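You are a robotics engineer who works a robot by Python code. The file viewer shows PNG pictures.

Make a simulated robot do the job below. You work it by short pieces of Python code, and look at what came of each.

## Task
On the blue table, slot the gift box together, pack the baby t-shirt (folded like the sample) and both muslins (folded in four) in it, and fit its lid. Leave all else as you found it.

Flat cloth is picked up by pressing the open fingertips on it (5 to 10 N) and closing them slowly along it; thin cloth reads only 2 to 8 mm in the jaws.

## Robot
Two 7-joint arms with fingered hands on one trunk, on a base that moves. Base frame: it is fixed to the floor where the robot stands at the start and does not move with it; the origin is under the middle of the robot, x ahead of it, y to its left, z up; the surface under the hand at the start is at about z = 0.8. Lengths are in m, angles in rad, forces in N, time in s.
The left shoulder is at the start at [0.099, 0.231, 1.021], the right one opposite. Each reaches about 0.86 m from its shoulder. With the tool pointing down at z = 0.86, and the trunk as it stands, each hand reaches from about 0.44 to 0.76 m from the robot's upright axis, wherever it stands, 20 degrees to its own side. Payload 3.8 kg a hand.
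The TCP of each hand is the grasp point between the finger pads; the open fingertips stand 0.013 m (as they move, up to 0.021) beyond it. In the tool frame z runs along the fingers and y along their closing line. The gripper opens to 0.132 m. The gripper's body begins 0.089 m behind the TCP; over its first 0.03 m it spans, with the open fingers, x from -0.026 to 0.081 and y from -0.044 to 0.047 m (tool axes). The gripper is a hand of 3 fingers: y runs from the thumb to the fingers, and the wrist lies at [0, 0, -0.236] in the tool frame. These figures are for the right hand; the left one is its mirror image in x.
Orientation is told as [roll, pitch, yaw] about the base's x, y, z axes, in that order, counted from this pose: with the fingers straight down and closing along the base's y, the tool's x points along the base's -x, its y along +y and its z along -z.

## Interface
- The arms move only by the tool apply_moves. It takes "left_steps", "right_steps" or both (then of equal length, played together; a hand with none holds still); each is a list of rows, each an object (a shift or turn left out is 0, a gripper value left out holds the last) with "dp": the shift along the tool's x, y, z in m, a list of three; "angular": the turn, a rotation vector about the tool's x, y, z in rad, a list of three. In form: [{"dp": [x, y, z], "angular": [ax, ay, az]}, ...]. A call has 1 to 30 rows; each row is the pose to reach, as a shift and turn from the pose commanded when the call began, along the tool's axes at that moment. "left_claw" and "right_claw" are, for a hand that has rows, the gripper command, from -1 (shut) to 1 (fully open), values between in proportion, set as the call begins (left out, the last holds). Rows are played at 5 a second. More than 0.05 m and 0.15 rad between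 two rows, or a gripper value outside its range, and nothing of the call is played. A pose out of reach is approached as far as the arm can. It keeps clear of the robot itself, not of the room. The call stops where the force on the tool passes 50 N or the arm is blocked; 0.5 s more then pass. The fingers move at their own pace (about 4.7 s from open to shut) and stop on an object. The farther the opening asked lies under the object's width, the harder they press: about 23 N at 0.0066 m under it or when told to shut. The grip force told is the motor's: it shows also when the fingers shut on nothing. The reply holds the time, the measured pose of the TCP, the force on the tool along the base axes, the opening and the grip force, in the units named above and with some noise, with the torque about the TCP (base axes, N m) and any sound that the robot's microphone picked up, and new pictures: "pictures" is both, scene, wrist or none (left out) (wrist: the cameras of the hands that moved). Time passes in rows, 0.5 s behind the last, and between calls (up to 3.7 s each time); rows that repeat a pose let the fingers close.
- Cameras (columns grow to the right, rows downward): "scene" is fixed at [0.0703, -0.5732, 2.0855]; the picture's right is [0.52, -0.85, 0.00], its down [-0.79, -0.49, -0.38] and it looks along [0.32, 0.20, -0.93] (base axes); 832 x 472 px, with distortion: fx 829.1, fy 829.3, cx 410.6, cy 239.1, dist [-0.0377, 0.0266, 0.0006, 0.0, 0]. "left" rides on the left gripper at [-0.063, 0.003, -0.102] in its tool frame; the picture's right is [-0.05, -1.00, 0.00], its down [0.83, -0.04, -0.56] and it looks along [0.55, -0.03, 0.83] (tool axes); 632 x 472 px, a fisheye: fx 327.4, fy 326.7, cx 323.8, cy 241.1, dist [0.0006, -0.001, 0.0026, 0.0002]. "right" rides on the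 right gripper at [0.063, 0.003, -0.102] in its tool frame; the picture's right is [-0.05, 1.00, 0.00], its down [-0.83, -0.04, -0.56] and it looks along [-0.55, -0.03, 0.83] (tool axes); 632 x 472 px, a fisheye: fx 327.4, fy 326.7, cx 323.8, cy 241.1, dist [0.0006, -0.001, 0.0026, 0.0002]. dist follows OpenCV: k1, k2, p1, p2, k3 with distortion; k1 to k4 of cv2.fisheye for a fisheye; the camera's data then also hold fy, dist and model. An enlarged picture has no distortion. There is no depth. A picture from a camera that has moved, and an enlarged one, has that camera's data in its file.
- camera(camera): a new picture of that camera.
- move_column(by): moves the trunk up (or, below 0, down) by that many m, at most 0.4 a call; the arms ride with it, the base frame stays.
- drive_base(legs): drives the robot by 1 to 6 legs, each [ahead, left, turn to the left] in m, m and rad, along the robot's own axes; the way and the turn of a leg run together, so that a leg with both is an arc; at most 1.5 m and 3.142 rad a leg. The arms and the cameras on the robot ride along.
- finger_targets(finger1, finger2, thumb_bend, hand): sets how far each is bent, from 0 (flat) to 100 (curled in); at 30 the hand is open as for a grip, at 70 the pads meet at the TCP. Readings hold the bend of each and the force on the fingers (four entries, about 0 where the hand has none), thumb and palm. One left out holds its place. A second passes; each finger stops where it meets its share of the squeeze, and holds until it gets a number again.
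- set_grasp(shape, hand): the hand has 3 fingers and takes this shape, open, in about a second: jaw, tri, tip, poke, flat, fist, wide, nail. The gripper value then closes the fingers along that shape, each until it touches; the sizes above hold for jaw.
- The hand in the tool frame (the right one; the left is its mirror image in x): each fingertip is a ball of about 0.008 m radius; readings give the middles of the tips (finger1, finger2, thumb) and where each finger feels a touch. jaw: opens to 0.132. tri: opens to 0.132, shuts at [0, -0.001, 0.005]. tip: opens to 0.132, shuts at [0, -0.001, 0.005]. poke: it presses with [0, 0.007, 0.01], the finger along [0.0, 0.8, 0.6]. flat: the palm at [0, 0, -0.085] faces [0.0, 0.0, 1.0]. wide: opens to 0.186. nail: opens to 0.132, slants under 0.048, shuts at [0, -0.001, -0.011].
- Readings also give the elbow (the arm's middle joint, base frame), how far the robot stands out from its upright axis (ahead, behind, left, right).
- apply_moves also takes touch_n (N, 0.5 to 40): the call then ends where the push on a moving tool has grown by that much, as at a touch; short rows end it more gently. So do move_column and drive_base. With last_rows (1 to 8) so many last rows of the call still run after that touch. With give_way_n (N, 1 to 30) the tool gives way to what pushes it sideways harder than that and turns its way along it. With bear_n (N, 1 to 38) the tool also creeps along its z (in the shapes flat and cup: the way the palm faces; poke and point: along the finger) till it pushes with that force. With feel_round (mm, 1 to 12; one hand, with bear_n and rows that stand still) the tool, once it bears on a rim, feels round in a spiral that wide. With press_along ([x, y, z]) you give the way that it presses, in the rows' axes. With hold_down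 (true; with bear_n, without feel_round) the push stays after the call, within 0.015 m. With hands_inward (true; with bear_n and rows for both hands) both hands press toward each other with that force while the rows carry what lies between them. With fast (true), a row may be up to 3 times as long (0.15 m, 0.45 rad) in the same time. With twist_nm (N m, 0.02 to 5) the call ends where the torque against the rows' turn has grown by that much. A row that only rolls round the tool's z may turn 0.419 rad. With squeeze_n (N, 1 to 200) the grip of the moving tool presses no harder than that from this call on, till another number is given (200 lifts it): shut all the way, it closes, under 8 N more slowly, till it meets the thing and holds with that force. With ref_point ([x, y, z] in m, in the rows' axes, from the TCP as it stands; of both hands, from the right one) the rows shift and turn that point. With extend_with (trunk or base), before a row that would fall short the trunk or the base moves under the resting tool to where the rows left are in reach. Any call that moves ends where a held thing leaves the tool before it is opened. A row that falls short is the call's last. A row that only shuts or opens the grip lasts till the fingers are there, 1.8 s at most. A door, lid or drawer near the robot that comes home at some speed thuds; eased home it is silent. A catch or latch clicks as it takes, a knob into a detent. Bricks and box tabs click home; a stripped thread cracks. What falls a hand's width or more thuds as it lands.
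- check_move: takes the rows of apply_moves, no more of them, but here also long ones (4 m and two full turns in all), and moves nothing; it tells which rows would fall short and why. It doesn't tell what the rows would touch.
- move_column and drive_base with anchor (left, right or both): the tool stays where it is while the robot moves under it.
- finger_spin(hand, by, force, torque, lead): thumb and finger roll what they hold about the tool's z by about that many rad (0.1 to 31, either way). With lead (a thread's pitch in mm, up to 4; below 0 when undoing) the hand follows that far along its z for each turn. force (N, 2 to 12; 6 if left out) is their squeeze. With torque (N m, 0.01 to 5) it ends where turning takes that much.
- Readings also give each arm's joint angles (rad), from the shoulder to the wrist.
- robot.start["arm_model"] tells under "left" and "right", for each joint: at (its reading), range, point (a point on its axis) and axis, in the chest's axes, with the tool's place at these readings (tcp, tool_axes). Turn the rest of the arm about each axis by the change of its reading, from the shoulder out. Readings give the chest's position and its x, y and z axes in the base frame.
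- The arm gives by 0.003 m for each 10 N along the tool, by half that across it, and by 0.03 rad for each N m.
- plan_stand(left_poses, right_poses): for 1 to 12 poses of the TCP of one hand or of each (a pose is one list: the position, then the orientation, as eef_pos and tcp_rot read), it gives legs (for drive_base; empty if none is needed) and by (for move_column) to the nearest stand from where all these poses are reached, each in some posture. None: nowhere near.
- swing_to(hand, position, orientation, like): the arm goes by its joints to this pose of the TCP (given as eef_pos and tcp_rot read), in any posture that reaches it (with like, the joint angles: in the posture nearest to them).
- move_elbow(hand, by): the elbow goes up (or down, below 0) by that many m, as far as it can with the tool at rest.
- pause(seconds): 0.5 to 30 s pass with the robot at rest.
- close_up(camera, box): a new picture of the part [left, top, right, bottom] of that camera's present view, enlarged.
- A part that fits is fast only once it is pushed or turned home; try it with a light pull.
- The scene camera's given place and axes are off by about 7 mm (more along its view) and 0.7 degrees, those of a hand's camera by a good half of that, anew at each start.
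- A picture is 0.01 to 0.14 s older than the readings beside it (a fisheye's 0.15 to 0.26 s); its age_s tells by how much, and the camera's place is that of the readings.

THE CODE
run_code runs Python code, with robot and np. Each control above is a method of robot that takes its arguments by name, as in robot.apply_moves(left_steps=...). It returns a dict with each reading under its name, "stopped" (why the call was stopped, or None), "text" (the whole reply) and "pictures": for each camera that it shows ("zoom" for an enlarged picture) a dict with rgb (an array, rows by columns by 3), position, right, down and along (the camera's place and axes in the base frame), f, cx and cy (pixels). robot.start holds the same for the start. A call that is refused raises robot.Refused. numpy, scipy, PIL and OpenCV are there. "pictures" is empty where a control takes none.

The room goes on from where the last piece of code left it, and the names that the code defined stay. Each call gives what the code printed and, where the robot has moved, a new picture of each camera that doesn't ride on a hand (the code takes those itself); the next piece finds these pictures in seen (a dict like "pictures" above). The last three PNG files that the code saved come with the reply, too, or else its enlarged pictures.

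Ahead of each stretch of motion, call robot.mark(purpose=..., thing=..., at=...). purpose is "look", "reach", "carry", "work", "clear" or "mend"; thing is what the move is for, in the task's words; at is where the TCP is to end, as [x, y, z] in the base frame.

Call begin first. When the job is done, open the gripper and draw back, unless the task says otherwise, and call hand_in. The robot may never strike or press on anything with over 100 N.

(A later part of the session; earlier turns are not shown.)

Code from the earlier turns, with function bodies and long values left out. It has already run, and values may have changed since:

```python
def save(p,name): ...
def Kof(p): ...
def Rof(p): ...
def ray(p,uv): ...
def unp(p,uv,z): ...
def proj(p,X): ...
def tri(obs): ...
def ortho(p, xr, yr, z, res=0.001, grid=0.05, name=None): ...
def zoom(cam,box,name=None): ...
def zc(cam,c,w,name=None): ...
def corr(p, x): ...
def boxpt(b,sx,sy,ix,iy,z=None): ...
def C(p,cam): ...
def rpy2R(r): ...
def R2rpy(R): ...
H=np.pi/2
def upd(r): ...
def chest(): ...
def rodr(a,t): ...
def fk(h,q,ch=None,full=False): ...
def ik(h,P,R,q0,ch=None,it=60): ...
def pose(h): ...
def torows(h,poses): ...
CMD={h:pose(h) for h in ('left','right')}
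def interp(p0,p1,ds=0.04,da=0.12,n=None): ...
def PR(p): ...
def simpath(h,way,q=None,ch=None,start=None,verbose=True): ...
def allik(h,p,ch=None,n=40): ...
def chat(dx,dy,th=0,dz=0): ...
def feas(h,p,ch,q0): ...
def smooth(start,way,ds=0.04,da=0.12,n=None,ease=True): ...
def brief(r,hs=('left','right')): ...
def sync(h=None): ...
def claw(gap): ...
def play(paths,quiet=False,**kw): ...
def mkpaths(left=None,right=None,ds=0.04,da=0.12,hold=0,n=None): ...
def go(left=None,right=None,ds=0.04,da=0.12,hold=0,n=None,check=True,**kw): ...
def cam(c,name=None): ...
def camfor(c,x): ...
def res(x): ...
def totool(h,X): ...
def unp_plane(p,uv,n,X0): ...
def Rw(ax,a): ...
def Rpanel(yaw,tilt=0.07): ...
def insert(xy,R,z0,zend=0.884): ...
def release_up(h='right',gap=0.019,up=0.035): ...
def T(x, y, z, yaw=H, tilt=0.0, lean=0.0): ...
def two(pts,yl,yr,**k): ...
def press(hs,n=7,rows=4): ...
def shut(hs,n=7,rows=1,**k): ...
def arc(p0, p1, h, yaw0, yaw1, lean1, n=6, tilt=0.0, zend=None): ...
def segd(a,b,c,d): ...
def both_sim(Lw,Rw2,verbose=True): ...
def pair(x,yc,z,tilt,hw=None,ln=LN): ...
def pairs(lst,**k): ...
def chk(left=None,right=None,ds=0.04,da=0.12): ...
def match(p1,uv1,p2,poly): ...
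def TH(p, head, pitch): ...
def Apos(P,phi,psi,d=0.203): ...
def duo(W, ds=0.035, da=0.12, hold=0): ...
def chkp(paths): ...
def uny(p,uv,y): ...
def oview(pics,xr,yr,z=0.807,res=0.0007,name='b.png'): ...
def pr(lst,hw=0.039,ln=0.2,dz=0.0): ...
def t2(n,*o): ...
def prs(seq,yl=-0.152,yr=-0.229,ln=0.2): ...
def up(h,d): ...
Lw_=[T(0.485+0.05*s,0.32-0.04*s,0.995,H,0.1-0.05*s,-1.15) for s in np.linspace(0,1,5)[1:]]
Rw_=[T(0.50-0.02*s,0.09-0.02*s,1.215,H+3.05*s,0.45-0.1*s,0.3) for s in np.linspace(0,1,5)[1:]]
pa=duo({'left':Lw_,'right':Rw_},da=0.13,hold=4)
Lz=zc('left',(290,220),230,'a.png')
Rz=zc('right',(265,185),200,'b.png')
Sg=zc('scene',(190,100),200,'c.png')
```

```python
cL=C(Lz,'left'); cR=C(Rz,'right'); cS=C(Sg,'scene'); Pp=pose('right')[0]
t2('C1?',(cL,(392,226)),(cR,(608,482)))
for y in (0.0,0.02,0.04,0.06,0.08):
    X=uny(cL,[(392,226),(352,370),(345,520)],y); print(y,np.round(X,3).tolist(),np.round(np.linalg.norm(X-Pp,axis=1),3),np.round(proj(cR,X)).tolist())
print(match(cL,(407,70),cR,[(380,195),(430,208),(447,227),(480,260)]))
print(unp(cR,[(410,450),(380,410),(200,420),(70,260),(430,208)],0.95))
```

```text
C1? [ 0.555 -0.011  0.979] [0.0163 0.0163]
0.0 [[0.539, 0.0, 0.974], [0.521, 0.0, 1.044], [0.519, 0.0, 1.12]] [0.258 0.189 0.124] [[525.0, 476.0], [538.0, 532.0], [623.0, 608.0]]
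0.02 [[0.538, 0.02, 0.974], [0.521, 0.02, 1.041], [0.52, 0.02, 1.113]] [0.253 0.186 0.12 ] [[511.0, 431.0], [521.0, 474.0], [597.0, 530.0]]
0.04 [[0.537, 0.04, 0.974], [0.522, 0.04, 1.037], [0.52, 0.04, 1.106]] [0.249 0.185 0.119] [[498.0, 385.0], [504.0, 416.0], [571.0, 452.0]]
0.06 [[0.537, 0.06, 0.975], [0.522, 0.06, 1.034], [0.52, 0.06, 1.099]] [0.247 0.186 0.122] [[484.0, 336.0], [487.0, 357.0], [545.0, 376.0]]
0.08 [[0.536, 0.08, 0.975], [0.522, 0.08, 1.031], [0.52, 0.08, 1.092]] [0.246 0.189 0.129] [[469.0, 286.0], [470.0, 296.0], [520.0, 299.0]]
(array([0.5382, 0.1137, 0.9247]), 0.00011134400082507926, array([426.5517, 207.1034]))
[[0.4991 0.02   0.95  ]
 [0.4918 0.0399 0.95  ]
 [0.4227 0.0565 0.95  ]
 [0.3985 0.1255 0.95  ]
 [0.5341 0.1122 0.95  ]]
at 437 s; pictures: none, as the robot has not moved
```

```python
sync(); R0_=CMD['right'][1]
def rotz(R0_,a,p): return (np.array(p,float),Rw('z',a)@R0_)
for ang in (1.05,0.95,0.85):
    pa=duo({'right':[rotz(R0_,ang/2,(0.475,0.07,1.205)),rotz(R0_,ang,(0.47,0.07,1.195))],'left':[T(0.54,0.275,0.985,H,0.0,-1.15),T(0.545,0.27,0.975,H,-0.05,-1.15)]},hold=4)
    try: print(ang,chkp(pa)); break
    except Exception as e: print(ang,str(e)[:300]); pa=None
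if pa:
    r=play(pa); L=cam('left','l.png'); R=cam('right','r.png')
```

```text
1.05 13
t 439.5 stopped None
 right [0.4704, 0.07, 1.1948] [0.325, 0.335, -0.614] F[-0.3, -0.6, 0.0] T[0.05, -0.04, -0.1] gap 0.0000 grip 22.7 q[ 2.58  0.8  -0.84  1.08 -1.06  1.98 -2.79]
 left [0.5445, 0.2705, 0.9749] [0.044, 1.154, 1.569] F[0.2, -0.2, -0.3] T[-0.07, 0.03, -0.02] gap 0.0347 grip 0.1 q[ 2.06  1.53 -1.45  1.5  -0.22  1.22  0.14]
 left joints allow a turn about the tool's z of: [3.665, -3.142]
 right joints allow a turn about the tool's z of: [5.934, -0.175]
at 441 s; pictures: scene, l.png, r.png
```

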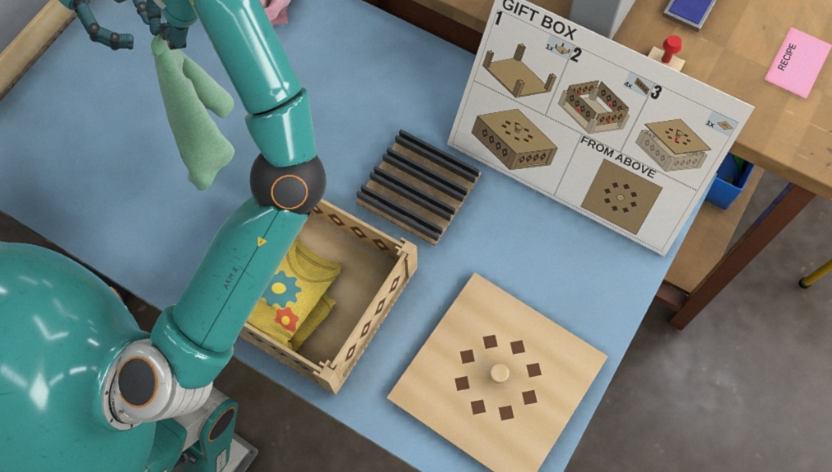

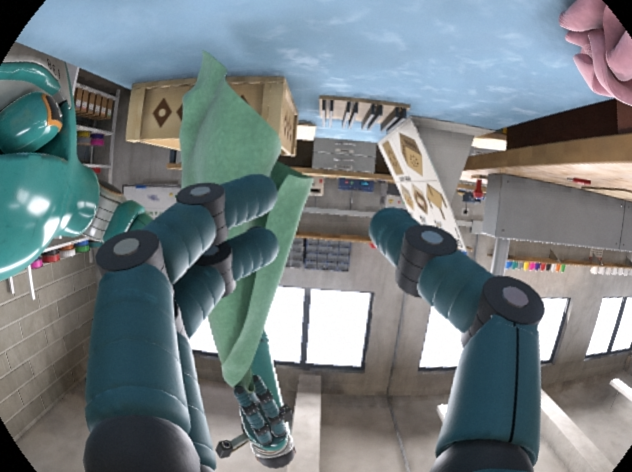

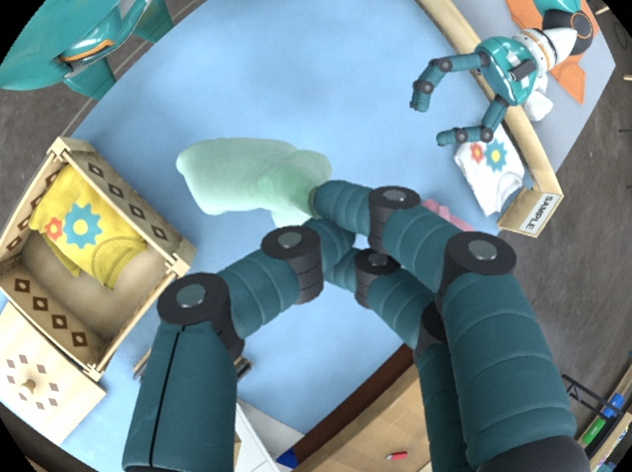

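```python
Lz=zc('left',(290,200),130,'a.png'); Sg=zc('scene',(205,95),150,'c.png'); Rz=zc('right',(300,200),110,'b.png')
```

```text
at 443 s; pictures: a.png, c.png, b.png
```

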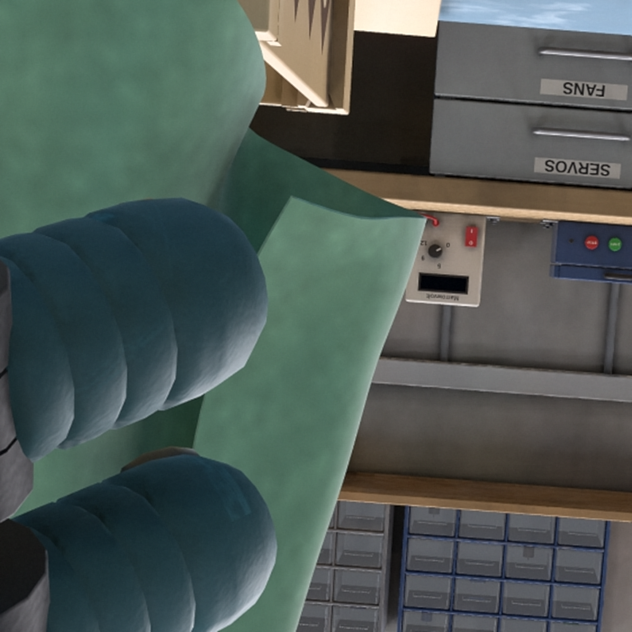

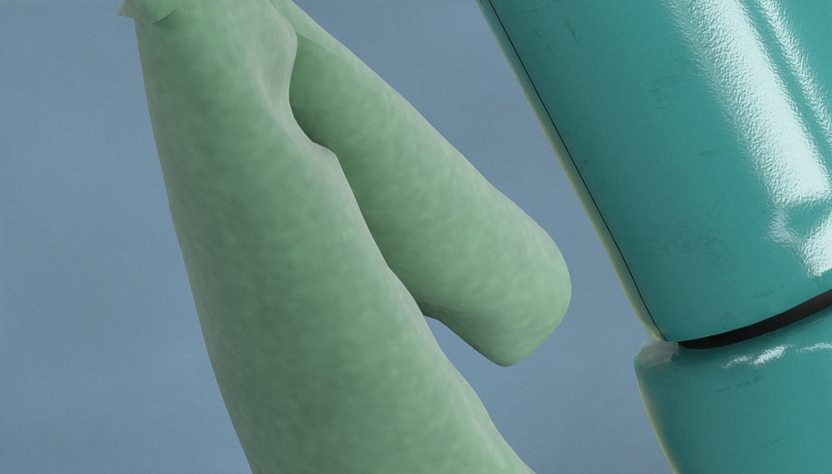

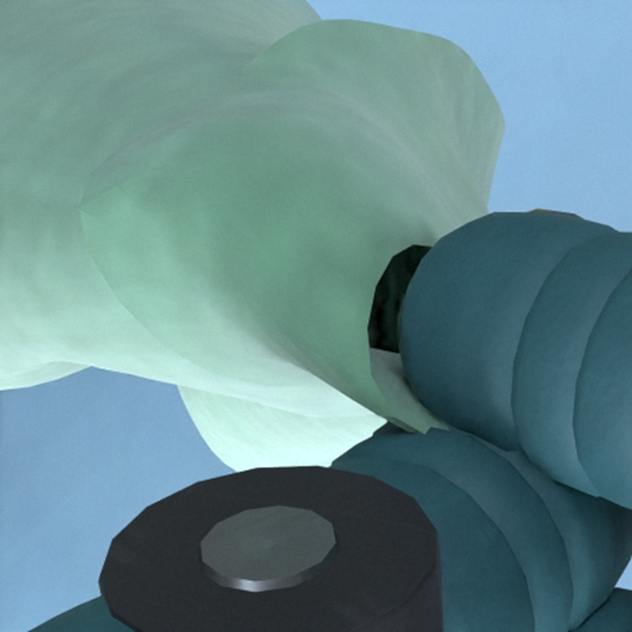

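```python
cL1=C(Lz,'left')
for y in (0.06,0.08,0.10,0.12): print(y,np.round(uny(cL1,[(292,197),(425,218),(265,80),(195,450)],y),3).tolist())
r=go(left=[TH((0.497,0.195,0.985),np.radians(-75),np.radians(22))],hold=2)
Lz=zc('left',(320,200),200,'a.png'); cL2=C(Lz,'left')
```

```text
0.06 [[0.497, 0.06, 0.95], [0.525, 0.06, 0.953], [0.49, 0.06, 0.927], [0.478, 0.06, 1.006]]
0.08 [[0.499, 0.08, 0.951], [0.526, 0.08, 0.953], [0.493, 0.08, 0.929], [0.482, 0.08, 1.004]]
0.1 [[0.502, 0.1, 0.952], [0.528, 0.1, 0.954], [0.496, 0.1, 0.931], [0.486, 0.1, 1.001]]
0.12 [[0.505, 0.12, 0.952], [0.529, 0.12, 0.954], [0.5, 0.12, 0.933], [0.49, 0.12, 0.998]]
t 443.7 stopped None
 left [0.4975, 0.1951, 0.9846] [0.007, 1.187, 1.838] F[0.3, -0.3, -0.5] T[-0.07, 0.0, -0.02] gap 0.0347 grip 0.0 q[ 2.13  1.72 -1.46  2.09 -0.38  0.55  0.51]
 left joints allow a turn about the tool's z of: [4.189, -2.967]
at 444 s; pictures: scene, a.png
```

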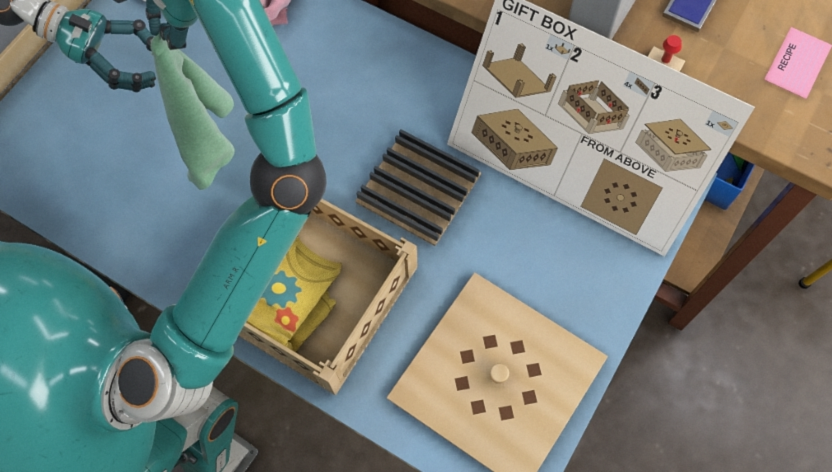

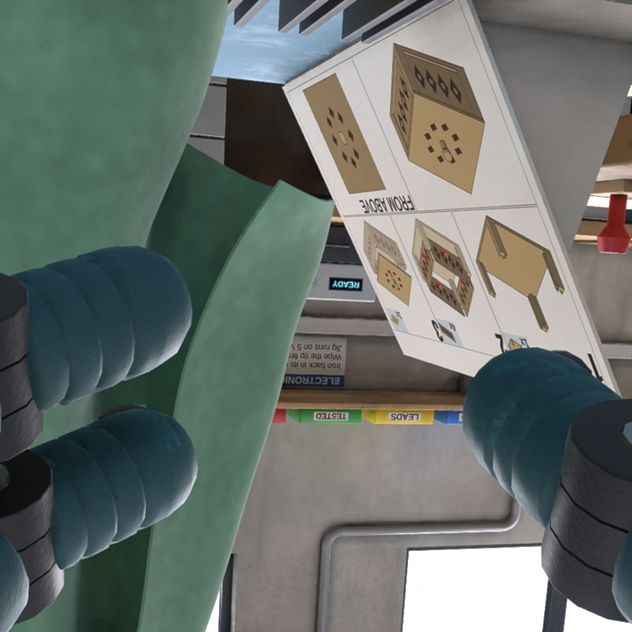

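```python
C1=t2('C1',(cL1,(292,197)),(cL2,(279,181))); print(np.linalg.norm(C1-pose('right')[0]))
print('bottom edge')
for uv in [(330,208),(365,218),(400,217)]: print(uv,match(cL1,uv,cL2,[(279,181),(305,193),(331,201)]))
print('edge')
for uv in [(260,250),(203,400),(195,450)]: print(uv,match(cL1,uv,cL2,[(279,181),(240,235),(205,300),(182,370),(175,410),(152,535),(140,630)]))
print('fold'); 
for uv in [(265,80),(250,130),(215,195)]: print(uv,match(cL1,uv,cL2,[(226,20),(215,80),(188,145),(148,245)]))
cS=C(Sg,'scene'); print('outer fold',match(cL2,(331,201),cS,[(540,230),(570,280),(560,325),(510,365)]))
```

```text
C1 [0.505 0.119 0.953] [0.0006 0.0006]
0.24957018019864854
bottom edge
(330, 208) (array([0.5104, 0.1071, 0.9533]), 1.0296306488007851e-05, array([289.7586, 185.9655]))
(365, 218) (array([0.5165, 0.1022, 0.9545]), 7.364976863830715e-06, array([311.2759, 194.931 ]))
(400, 217) (array([0.5216, 0.0831, 0.9534]), 3.5840393327810426e-06, array([311.2759, 194.931 ]))
edge
(260, 250) (array([0.4997, 0.118 , 0.9618]), 2.6928950080565412e-05, array([248.069 , 223.8276]))
(203, 400) (array([0.4892, 0.1104, 0.9899]), 1.8538044902963306e-06, array([185.1724, 360.3448]))
(195, 450) (array([0.4877, 0.1087, 0.9995]), 6.417729411322839e-05, array([175.9655, 404.4828]))
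fold
(265, 80) (array([0.4959, 0.0979, 0.9305]), 9.66984951755595e-06, array([216.8966,  69.6552]))
(250, 130) (array([0.4931, 0.0953, 0.9396]), 2.5979212102895495e-05, array([200.1034, 115.8621]))
(215, 195) (array([0.4879, 0.1002, 0.9521]), 0.0001606935316085292, array([176.9655, 172.5862]))
outer fold (array([0.5265, 0.0766, 0.9532]), 0.0020685934795409144, array([540., 230.]))
at 444 s; pictures: none, as the robot has not moved
```

```python
hd=np.radians(-88); pt=np.radians(20)
pa=duo({'left':[TH((0.503,0.15,0.982),hd,pt),TH((0.503,0.109,0.968),hd,pt)]},ds=0.013,hold=2); chkp(pa)
r=play(pa,left_claw=claw(0.027))
Lz=zc('left',(320,210),240,'a.png'); R=zc('right',(360,170),220,'b.png')
```

```text
t 445.8 stopped None
 left [0.5026, 0.1098, 0.9681] [0.007, 1.223, 1.611] F[0.3, -0.1, -0.3] T[-0.06, 0.02, -0.03] gap 0.0261 grip 0.0 q[ 2.11  1.42 -1.46  1.92 -0.28  0.61  0.32]
 left joints allow a turn about the tool's z of: [4.014, -3.491]
at 447 s; pictures: scene, a.png, b.png
```

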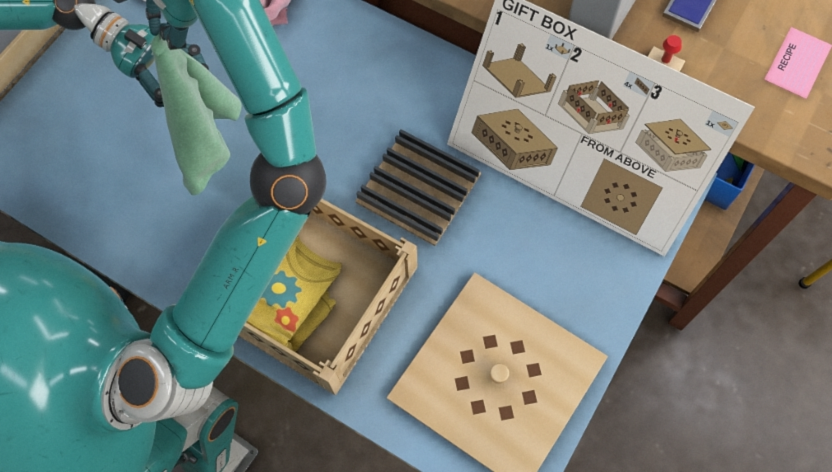

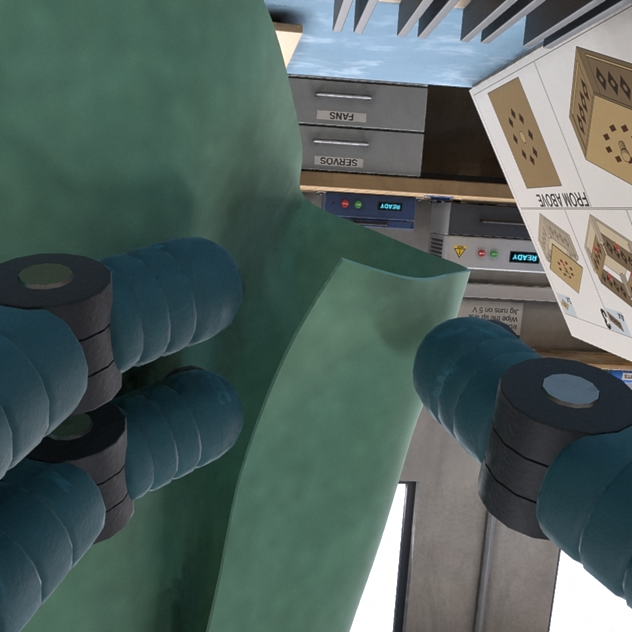

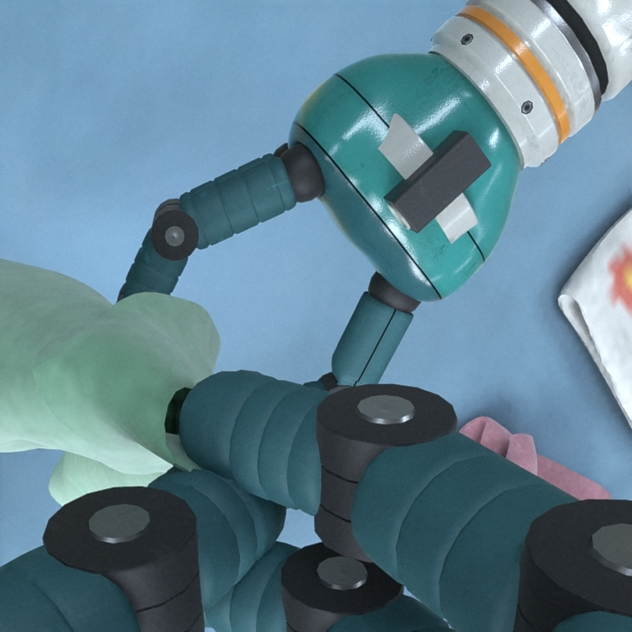

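```python
pa=duo({'left':[TH((0.510,0.110,0.961),hd,pt),TH((0.510,0.102,0.960),hd,pt)]},ds=0.005,hold=2)
r=play(pa)
Lz=zc('left',(320,210),240,'a.png')
```

```text
t 448.5 stopped None
 left [0.5102, 0.102, 0.9603] [0.005, 1.224, 1.609] F[0.3, -0.2, -0.3] T[-0.07, 0.02, -0.04] gap 0.0261 grip 0.1 q[ 2.1   1.38 -1.46  1.9  -0.28  0.6   0.31]
 left joints allow a turn about the tool's z of: [4.014, -3.491]
at 449 s; pictures: scene, a.png
```

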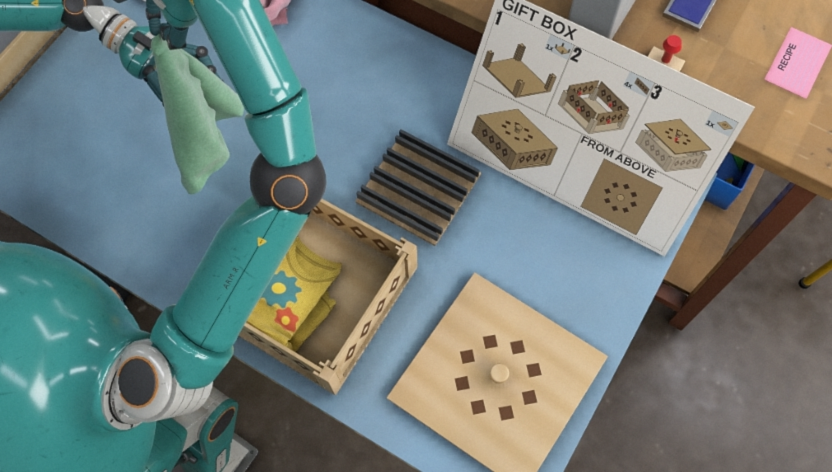

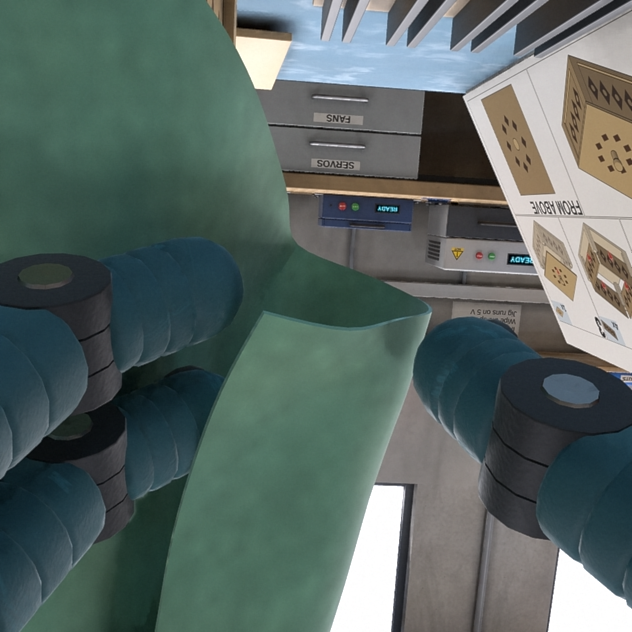

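```python
r=play({'left':[TH((0.510,0.103,0.963),hd,pt)]*5},left_claw=-1)
Lz=zc('left',(320,210),240,'a.png')
```

```text
t 450.6 stopped None
 left [0.5097, 0.1031, 0.9633] [0.005, 1.224, 1.609] F[0.3, -0.5, -0.7] T[-0.13, 0.01, -0.02] gap 0.0000 grip 11.6 q[ 2.1   1.38 -1.46  1.9  -0.28  0.6   0.32]
 left joints allow a turn about the tool's z of: [4.014, -3.491]
at 451 s; pictures: scene, a.png
```

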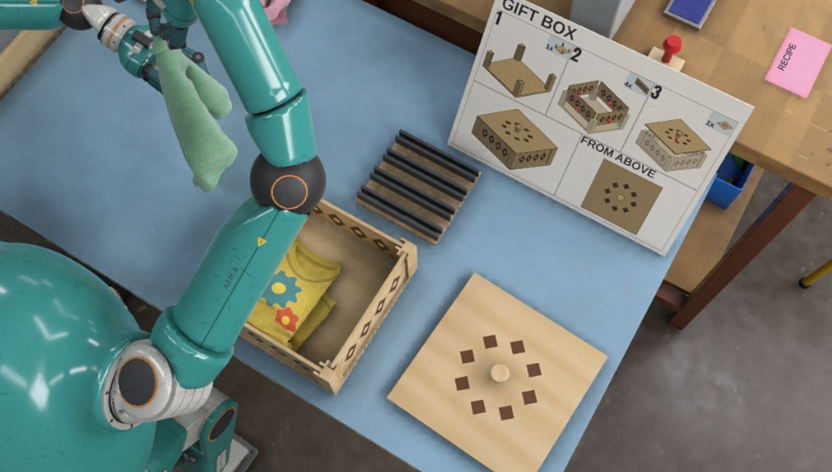

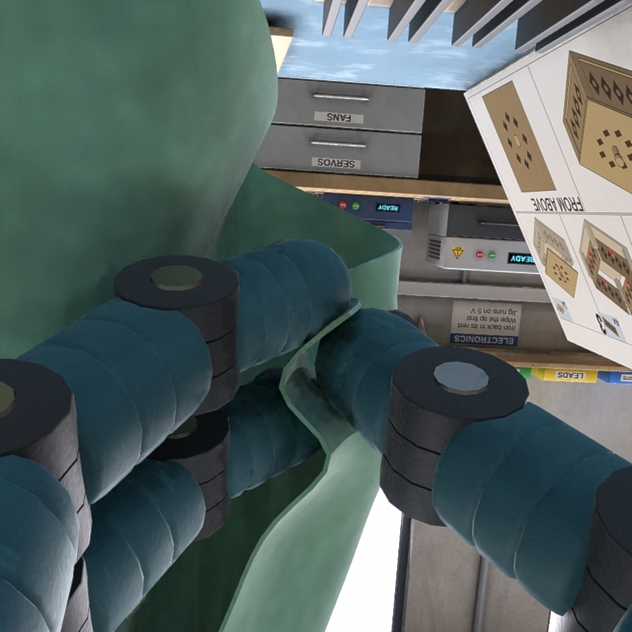

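```python
sync()
Ps=[(0.45,0.085,1.20),(0.42,0.115,1.19),(0.385,0.17,1.15),(0.362,0.23,1.095)]
As=[Apos(Ps[0],33,62,0.237),Apos(Ps[1],56,48,0.24),Apos(Ps[2],78,24,0.245),Apos(Ps[3],93,0,0.25)]
Rw_=[T(*Ps[0],5.2,0.1,0.42),T(*Ps[1],4.55,0.25,0.38),T(*Ps[2],3.8,0.3,0.28),T(*Ps[3],np.pi,0.25,0.15)]
Lw_=[TH(As[0],np.radians(-95),np.radians(42)),T(*As[1],0.9,0.1,-0.4),T(*As[2],0.42,0.25,-0.15),T(*As[3],0,0.3,0.0)]
print(np.round(As,3)); both_sim(Lw_,Rw_)
pa=duo({'left':Lw_,'right':Rw_},hold=3)
d=[np.linalg.norm(a[0]-b[0]) for a,b in zip(pa['left'],pa['right'])]; print(np.round(d,3),chkp(pa))
assert max(d)<0.252 and len(d)<=30
robot.mark(purpose='work',thing='green muslin (spread it)',at=[float(v) for v in As[3]])
r=play(pa)
L=cam('left','l.png'); R=cam('right','r.png')
```

```text
[[0.511 0.199 1.001]
 [0.553 0.263 1.056]
 [0.604 0.267 1.099]
 [0.612 0.23  1.108]]
L [0.511 0.199 1.001] [1.68 1.17 0.54] 0.000 R [0.45  0.085 1.2  ] [ 1.28  1.87 -2.27] 0.000 gap 0.328
L [0.553 0.263 1.056] [1.43 1.58 0.12] 0.000 R [0.42  0.115 1.19 ] [ 1.48  1.81 -1.44] 0.000 gap 0.294
L [0.604 0.267 1.099] [ 1.19  1.72 -0.42] 0.000 R [0.385 0.17  1.15 ] [ 1.56  1.8  -0.52] 0.000 gap 0.244
L [0.612 0.23  1.108] [ 1.13  1.77 -0.8 ] 0.000 R [0.362 0.23  1.095] [1.47 1.79 0.18] 0.000 gap 0.161
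every row is in reach
[0.236 0.236 0.237 0.237 0.236 0.237 0.238 0.24  0.241 0.24  0.239 0.238
 0.238 0.24  0.242 0.244 0.245 0.245 0.244 0.245 0.247 0.25  0.25  0.25
 0.25 ] 25
t 458.5 stopped None
 left [0.6111, 0.2298, 1.1083] [0.003, -0.302, 0.002] F[0.1, -0.2, -0.6] T[0.02, -0.01, 0.04] gap 0.0000 grip 22.9 q[ 2.73  0.96 -1.55  1.14 -1.28  1.74 -0.81]
 right [0.3622, 0.2295, 1.0946] [-0.154, 0.253, 3.105] F[-0.3, -0.7, 0.3] T[0.08, -0.04, 0.04] gap 0.0000 grip 23.3 q[ 2.84  0.51 -1.22  1.48 -1.14  1.67  0.14]
 left joints allow a turn about the tool's z of: [2.094, -3.84]
 right joints allow a turn about the tool's z of: [2.793, -3.142]
at 459 s; pictures: scene, l.png, r.png
```

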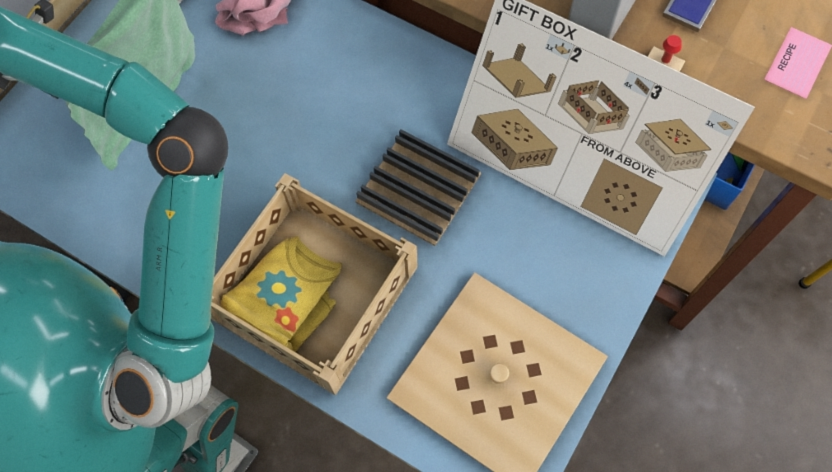

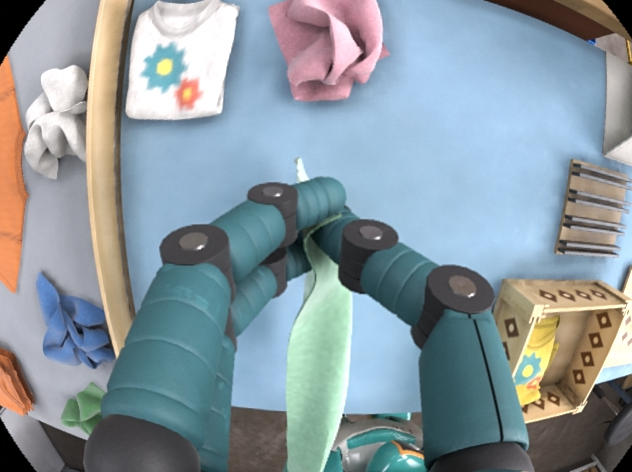

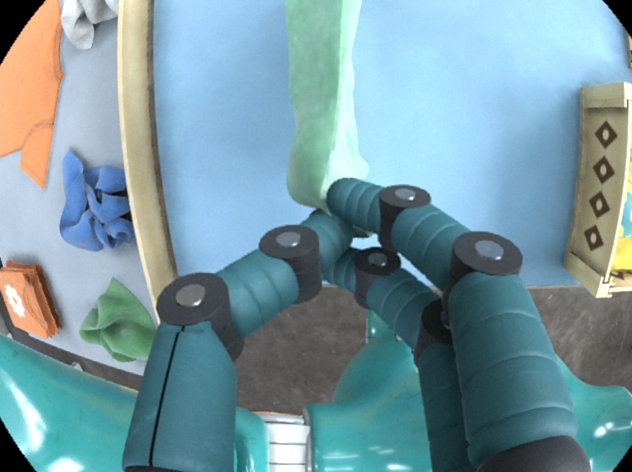

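```python
Sg=zc('scene',(135,90),300,'c.png'); Rz=zc('right',(335,180),200,'b.png')
```

```text
at 459 s; pictures: c.png, b.png
```

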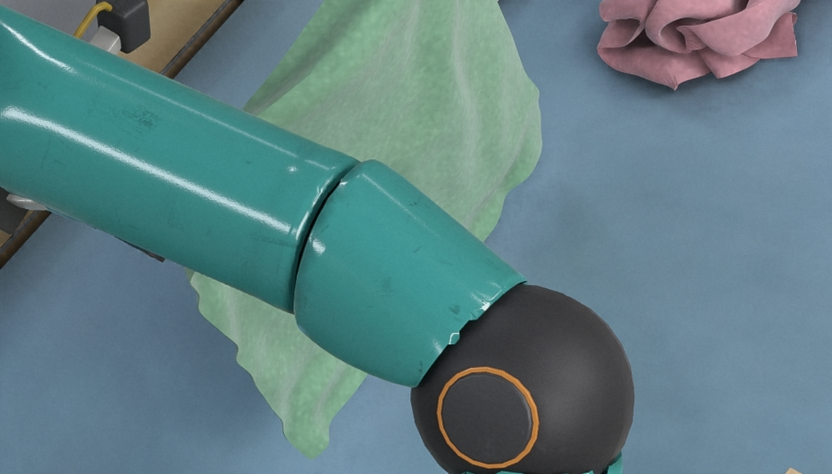

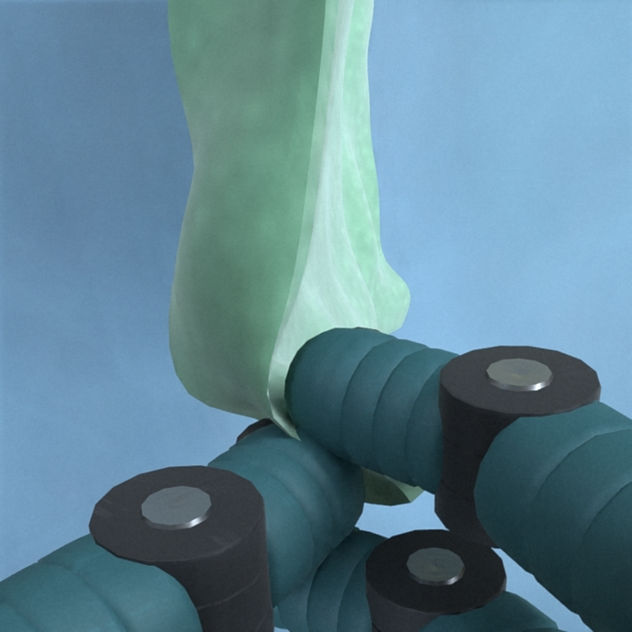

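```python
robot.mark(purpose='work',thing='green muslin (lay it out)',at=[0.612,0.03,0.91])
seq=[(0.275,1.092),(0.26,1.064),(0.195,1.017),(0.115,0.96),(0.03,0.91)]
Lw_=[T(0.612,y,z,0,0.3-0.025*(i+1),0.0) for i,(y,z) in enumerate(seq)]
Rw_=[T(0.362,y+0.002*i,z-0.013,np.pi,0.22-0.02*i,0.15 if i<3 else 0.1) for i,(y,z) in enumerate(seq)]
both_sim(Lw_,Rw_)
pa=duo({'left':Lw_,'right':Rw_},ds=0.025,hold=2); print(chkp(pa)); r=play(pa)
L=cam('left','l.png'); R=cam('right','r.png'); S=cam('scene')
oview([C(S,'scene'),C(L,'left'),C(R,'right')],(0.29,0.68),(-0.02,0.28),z=0.805)
```

```text
L [0.612 0.275 1.092] [ 1.19  1.73 -0.87] 0.000 R [0.362 0.275 1.079] [1.32 1.66 0.11] 0.000 gap 0.151
L [0.612 0.26  1.064] [ 1.24  1.68 -0.82] 0.000 R [0.362 0.262 1.051] [1.44 1.59 0.15] 0.000 gap 0.162
L [0.612 0.195 1.017] [ 1.27  1.6  -0.69] 0.000 R [0.362 0.199 1.004] [1.77 1.46 0.21] 0.000 gap 0.185
L [0.612 0.115 0.96 ] [ 1.22  1.52 -0.58] 0.000 R [0.362 0.121 0.947] [2.06 1.37 0.22] 0.000 gap 0.197
L [0.612 0.03  0.91 ] [ 1.01  1.47 -0.54] 0.000 R [0.362 0.038 0.897] [2.31 1.26 0.17] 0.000 gap 0.202
every row is in reach
17
t 463.0 stopped None
 left [0.6121, 0.0305, 0.9099] [0.0, -0.178, 0.002] F[-0.2, -0.1, -0.6] T[0.01, -0.05, 0.02] gap 0.0000 grip 22.6 q[ 2.49  0.48 -1.6   1.01 -1.29  1.48 -0.53]
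 right [0.3626, 0.0372, 0.8969] [-0.1, 0.14, 3.129] F[-0.2, -0.6, 0.5] T[0.08, -0.04, 0.02] gap 0.0000 grip 23.0 q[ 2.43  1.07 -1.33  2.31 -1.3   1.43  0.22]
 left joints allow a turn about the tool's z of: [2.443, -3.665]
 right joints allow a turn about the tool's z of: [2.967, -3.316]
at 465 s; pictures: scene, l.png, r.png, b.png
```

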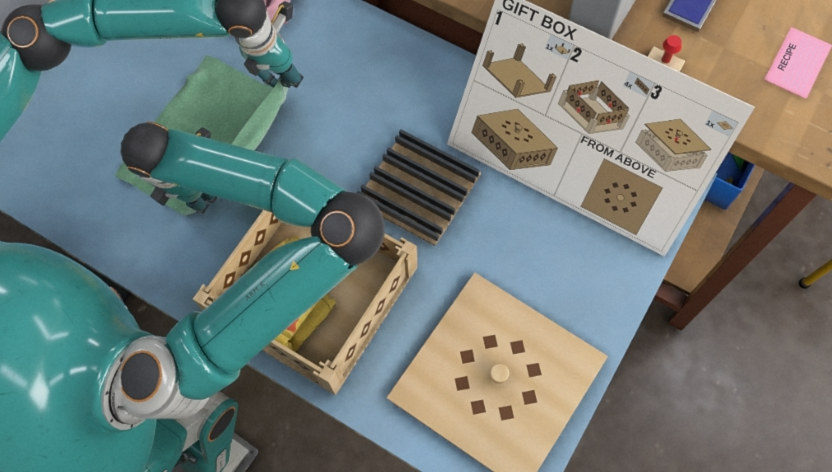

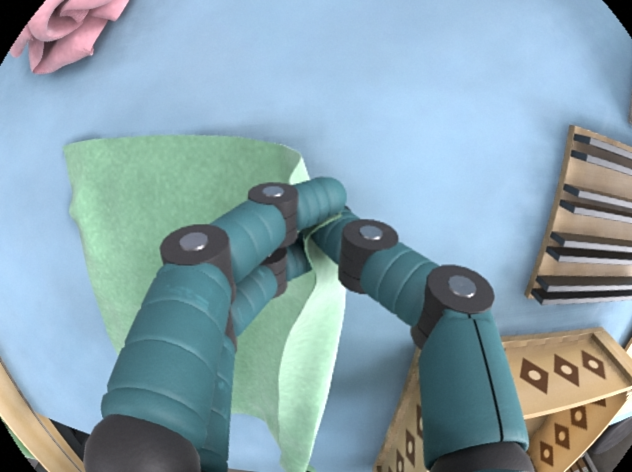

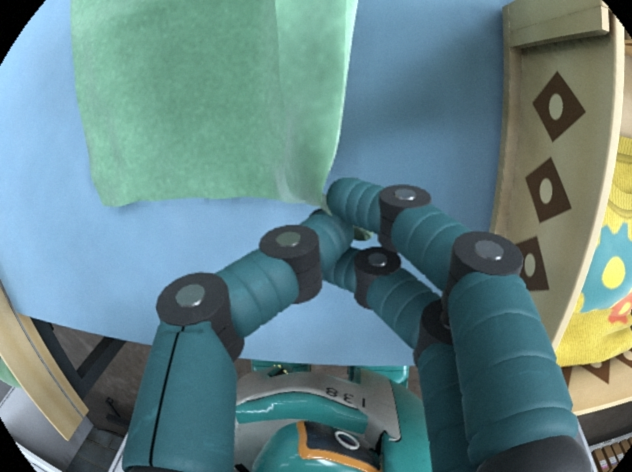

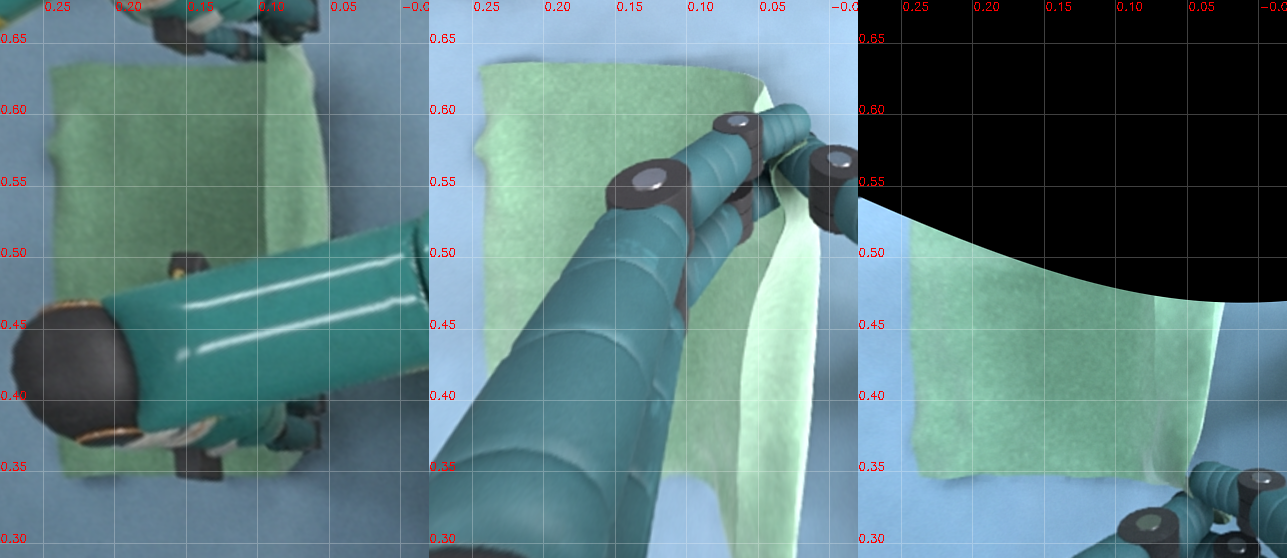

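```python
robot.mark(purpose='work',thing='green muslin (fold in half)',at=[0.616,0.208,0.838])
Lw_=[T(0.613,0.085,0.912,0,0.14,-0.1),T(0.614,0.14,0.899,0,0.1,-0.25),T(0.615,0.185,0.868,0,0.08,-0.42),T(0.616,0.207,0.838,0,0.05,-0.55)]
Rw_=[T(0.362,0.086,0.893,np.pi,0.1,0.1),T(0.362,0.132,0.878,np.pi,0.06,0.08),T(0.362,0.168,0.851,np.pi,0.02,0.04),T(0.362,0.184,0.825,np.pi,0.0,0.0)]
both_sim(Lw_,Rw_)
pa=duo({'left':Lw_,'right':Rw_},ds=0.018,hold=2); print(chkp(pa),np.round([np.linalg.norm(a[0]-b[0]) for a,b in zip(pa['left'],pa['right'])],3)); r=play(pa)
L=cam('left','l.png'); R=cam('right','r.png'); S=cam('scene')
oview([C(S,'scene'),C(L,'left'),C(R,'right')],(0.29,0.68),(0.02,0.28),z=0.807)
```

```text
L [0.613 0.085 0.912] [ 1.2   1.43 -0.56] 0.000 R [0.362 0.086 0.893] [2.18 1.42 0.26] 0.000 gap 0.218
L [0.614 0.14  0.899] [ 1.34  1.33 -0.65] 0.000 R [0.362 0.132 0.878] [2.04 1.42 0.27] 0.000 gap 0.235
L [0.615 0.185 0.868] [ 1.42  1.19 -0.8 ] 0.000 R [0.362 0.168 0.851] [1.9  1.41 0.26] 0.000 gap 0.248
L [0.616 0.207 0.838] [ 1.41  1.11 -0.97] 0.000 R [0.362 0.184 0.825] [1.82 1.4  0.24] 0.000 gap 0.259
every row is in reach
14 [0.251 0.251 0.252 0.252 0.252 0.253 0.253 0.253 0.254 0.254 0.255 0.255
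 0.255 0.255]
t 468.4 stopped None
 left [0.6168, 0.2076, 0.8384] [-0.546, -0.049, 0.031] F[-0.1, -0.2, -0.6] T[-0.02, 0.01, 0.03] gap 0.0000 grip 23.6 q[ 2.06  1.16 -1.4   1.41 -1.03  1.14 -0.94]
 right [0.3622, 0.1831, 0.825] [-0.003, 0.002, -3.14] F[-0.1, -0.6, 0.5] T[0.09, -0.03, 0.01] gap 0.0000 grip 22.7 q[ 2.39  0.51 -1.46  1.83 -1.33  1.41  0.24]
 left joints allow a turn about the tool's z of: [2.094, -4.538]
 right joints allow a turn about the tool's z of: [3.142, -3.142]
at 469 s; pictures: scene, l.png, r.png, b.png
```

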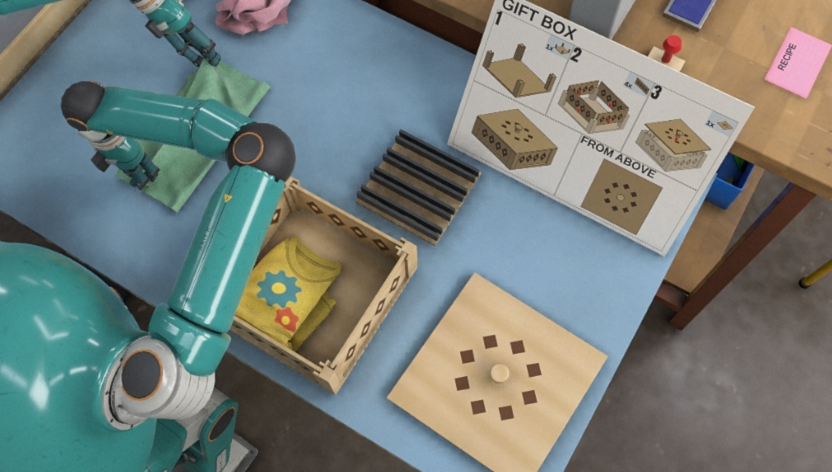

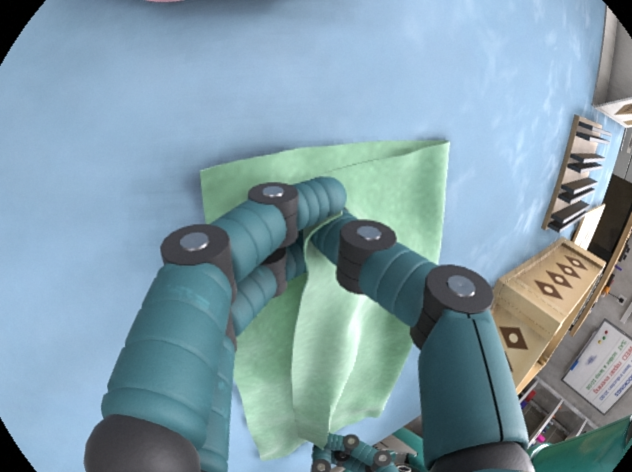

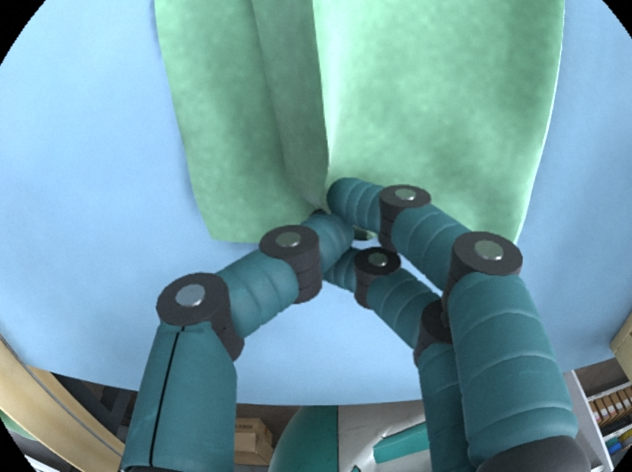

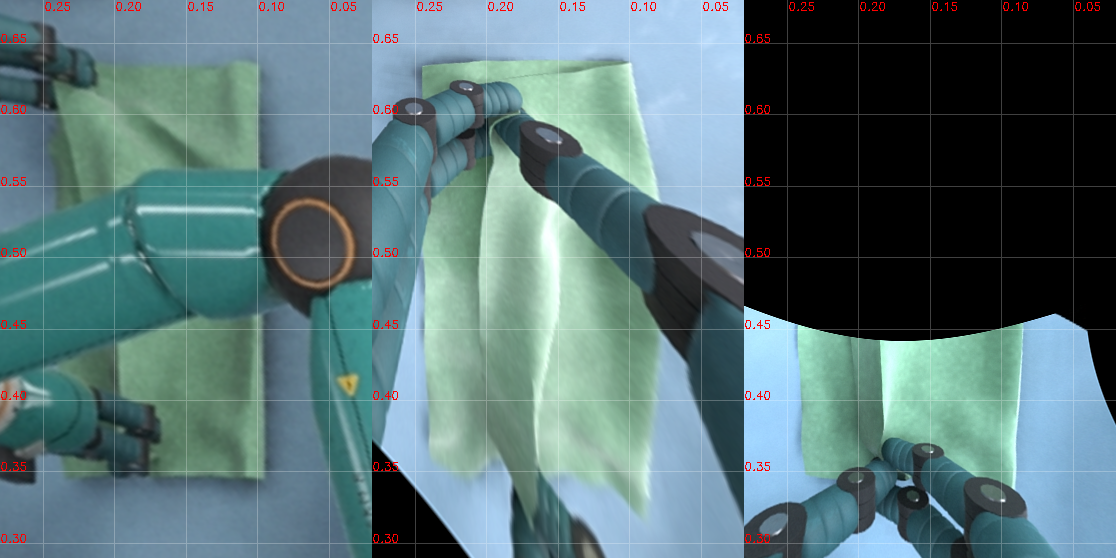

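```python
r=go(left=[T(0.620,0.208,0.834,0,0.05,-0.55)],right=[T(0.362,0.184,0.821,np.pi,0,0)],quiet=True)
sync('right'); r=press(['right'],n=4,rows=3)
p,R_=CMD['right']
r=play({'right':[(p+np.array([0,0.0165*min(1,max(0,i-0.3)/6),0]),R_) for i in range(1,8)]},bear_n=4,right_claw=claw(0.034))
L=cam('left','l.png'); R=cam('right','r.png')
```

```text
t 472.6 stopped None
 right [0.3622, 0.1838, 0.816] [-0.003, 0.003, -3.14] F[0.0, -0.8, 3.6] T[0.11, -0.07, 0.01] gap 0.0000 grip 23.0 q[ 2.38  0.5  -1.47  1.83 -1.35  1.4   0.25]
 right joints allow a turn about the tool's z of: [3.142, -3.142]
t 474.5 stopped None
 right [0.3627, 0.1998, 0.8135] [-0.005, 0.002, -3.14] F[-0.1, -1.0, 1.5] T[0.11, -0.04, 0.0] gap 0.0215 grip 2.5 q[ 2.38  0.45 -1.47  1.78 -1.35  1.4   0.24]
 right joints allow a turn about the tool's z of: [3.142, -3.142]
at 475 s; pictures: scene, l.png, r.png
```

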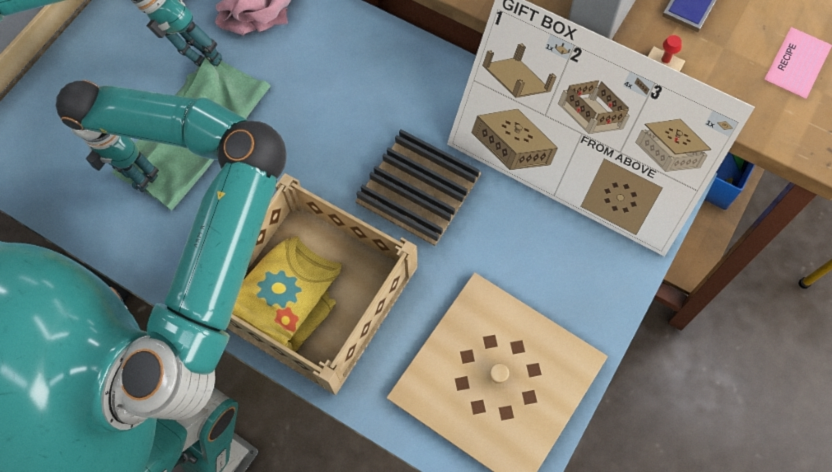

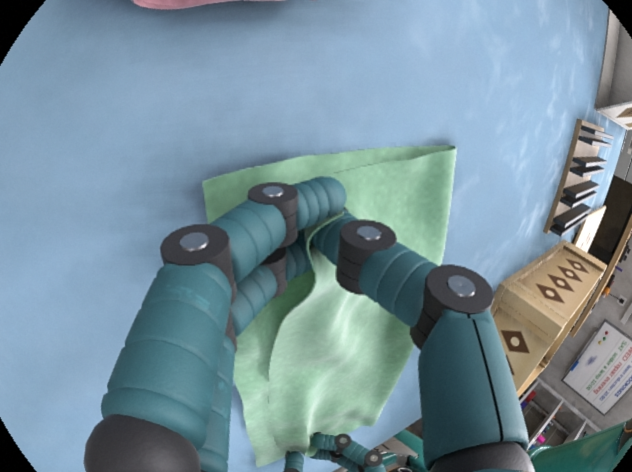

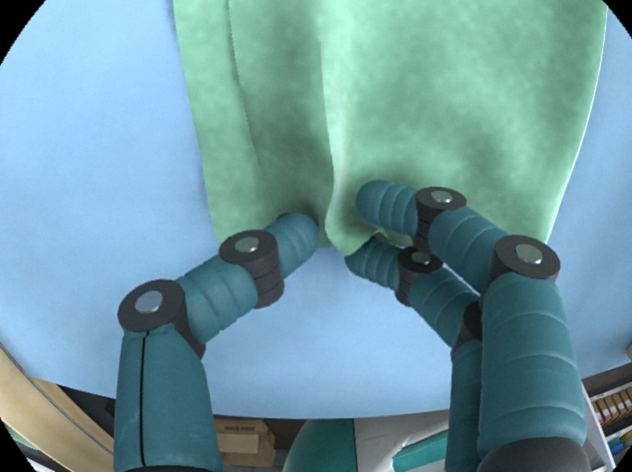

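```python
r=play({'right':[CMD['right']]*4},bear_n=3,right_claw=claw(0.037))
R=zc('right',(330,200),300,'b.png')
r=play({'left':[CMD['left']]*6},left_claw=claw(0.034))
L=cam('left','l.png')
```

```text
t 476.4 stopped None
 right [0.3626, 0.1997, 0.8132] [-0.003, 0.002, -3.14] F[0.1, -0.7, 0.7] T[0.11, 0.0, 0.0] gap 0.0228 grip 3.7 q[ 2.38  0.45 -1.47  1.78 -1.35  1.4   0.24]
 right joints allow a turn about the tool's z of: [3.142, -3.142]
t 478.6 stopped None
 left [0.6201, 0.2085, 0.8346] [-0.546, -0.049, 0.031] F[-0.1, -0.2, -0.4] T[-0.02, -0.02, 0.02] gap 0.0343 grip 0.0 q[ 2.05  1.15 -1.4   1.4  -1.03  1.14 -0.96]
 left joints allow a turn about the tool's z of: [2.094, -4.538]
at 479 s; pictures: scene, b.png, l.png
```

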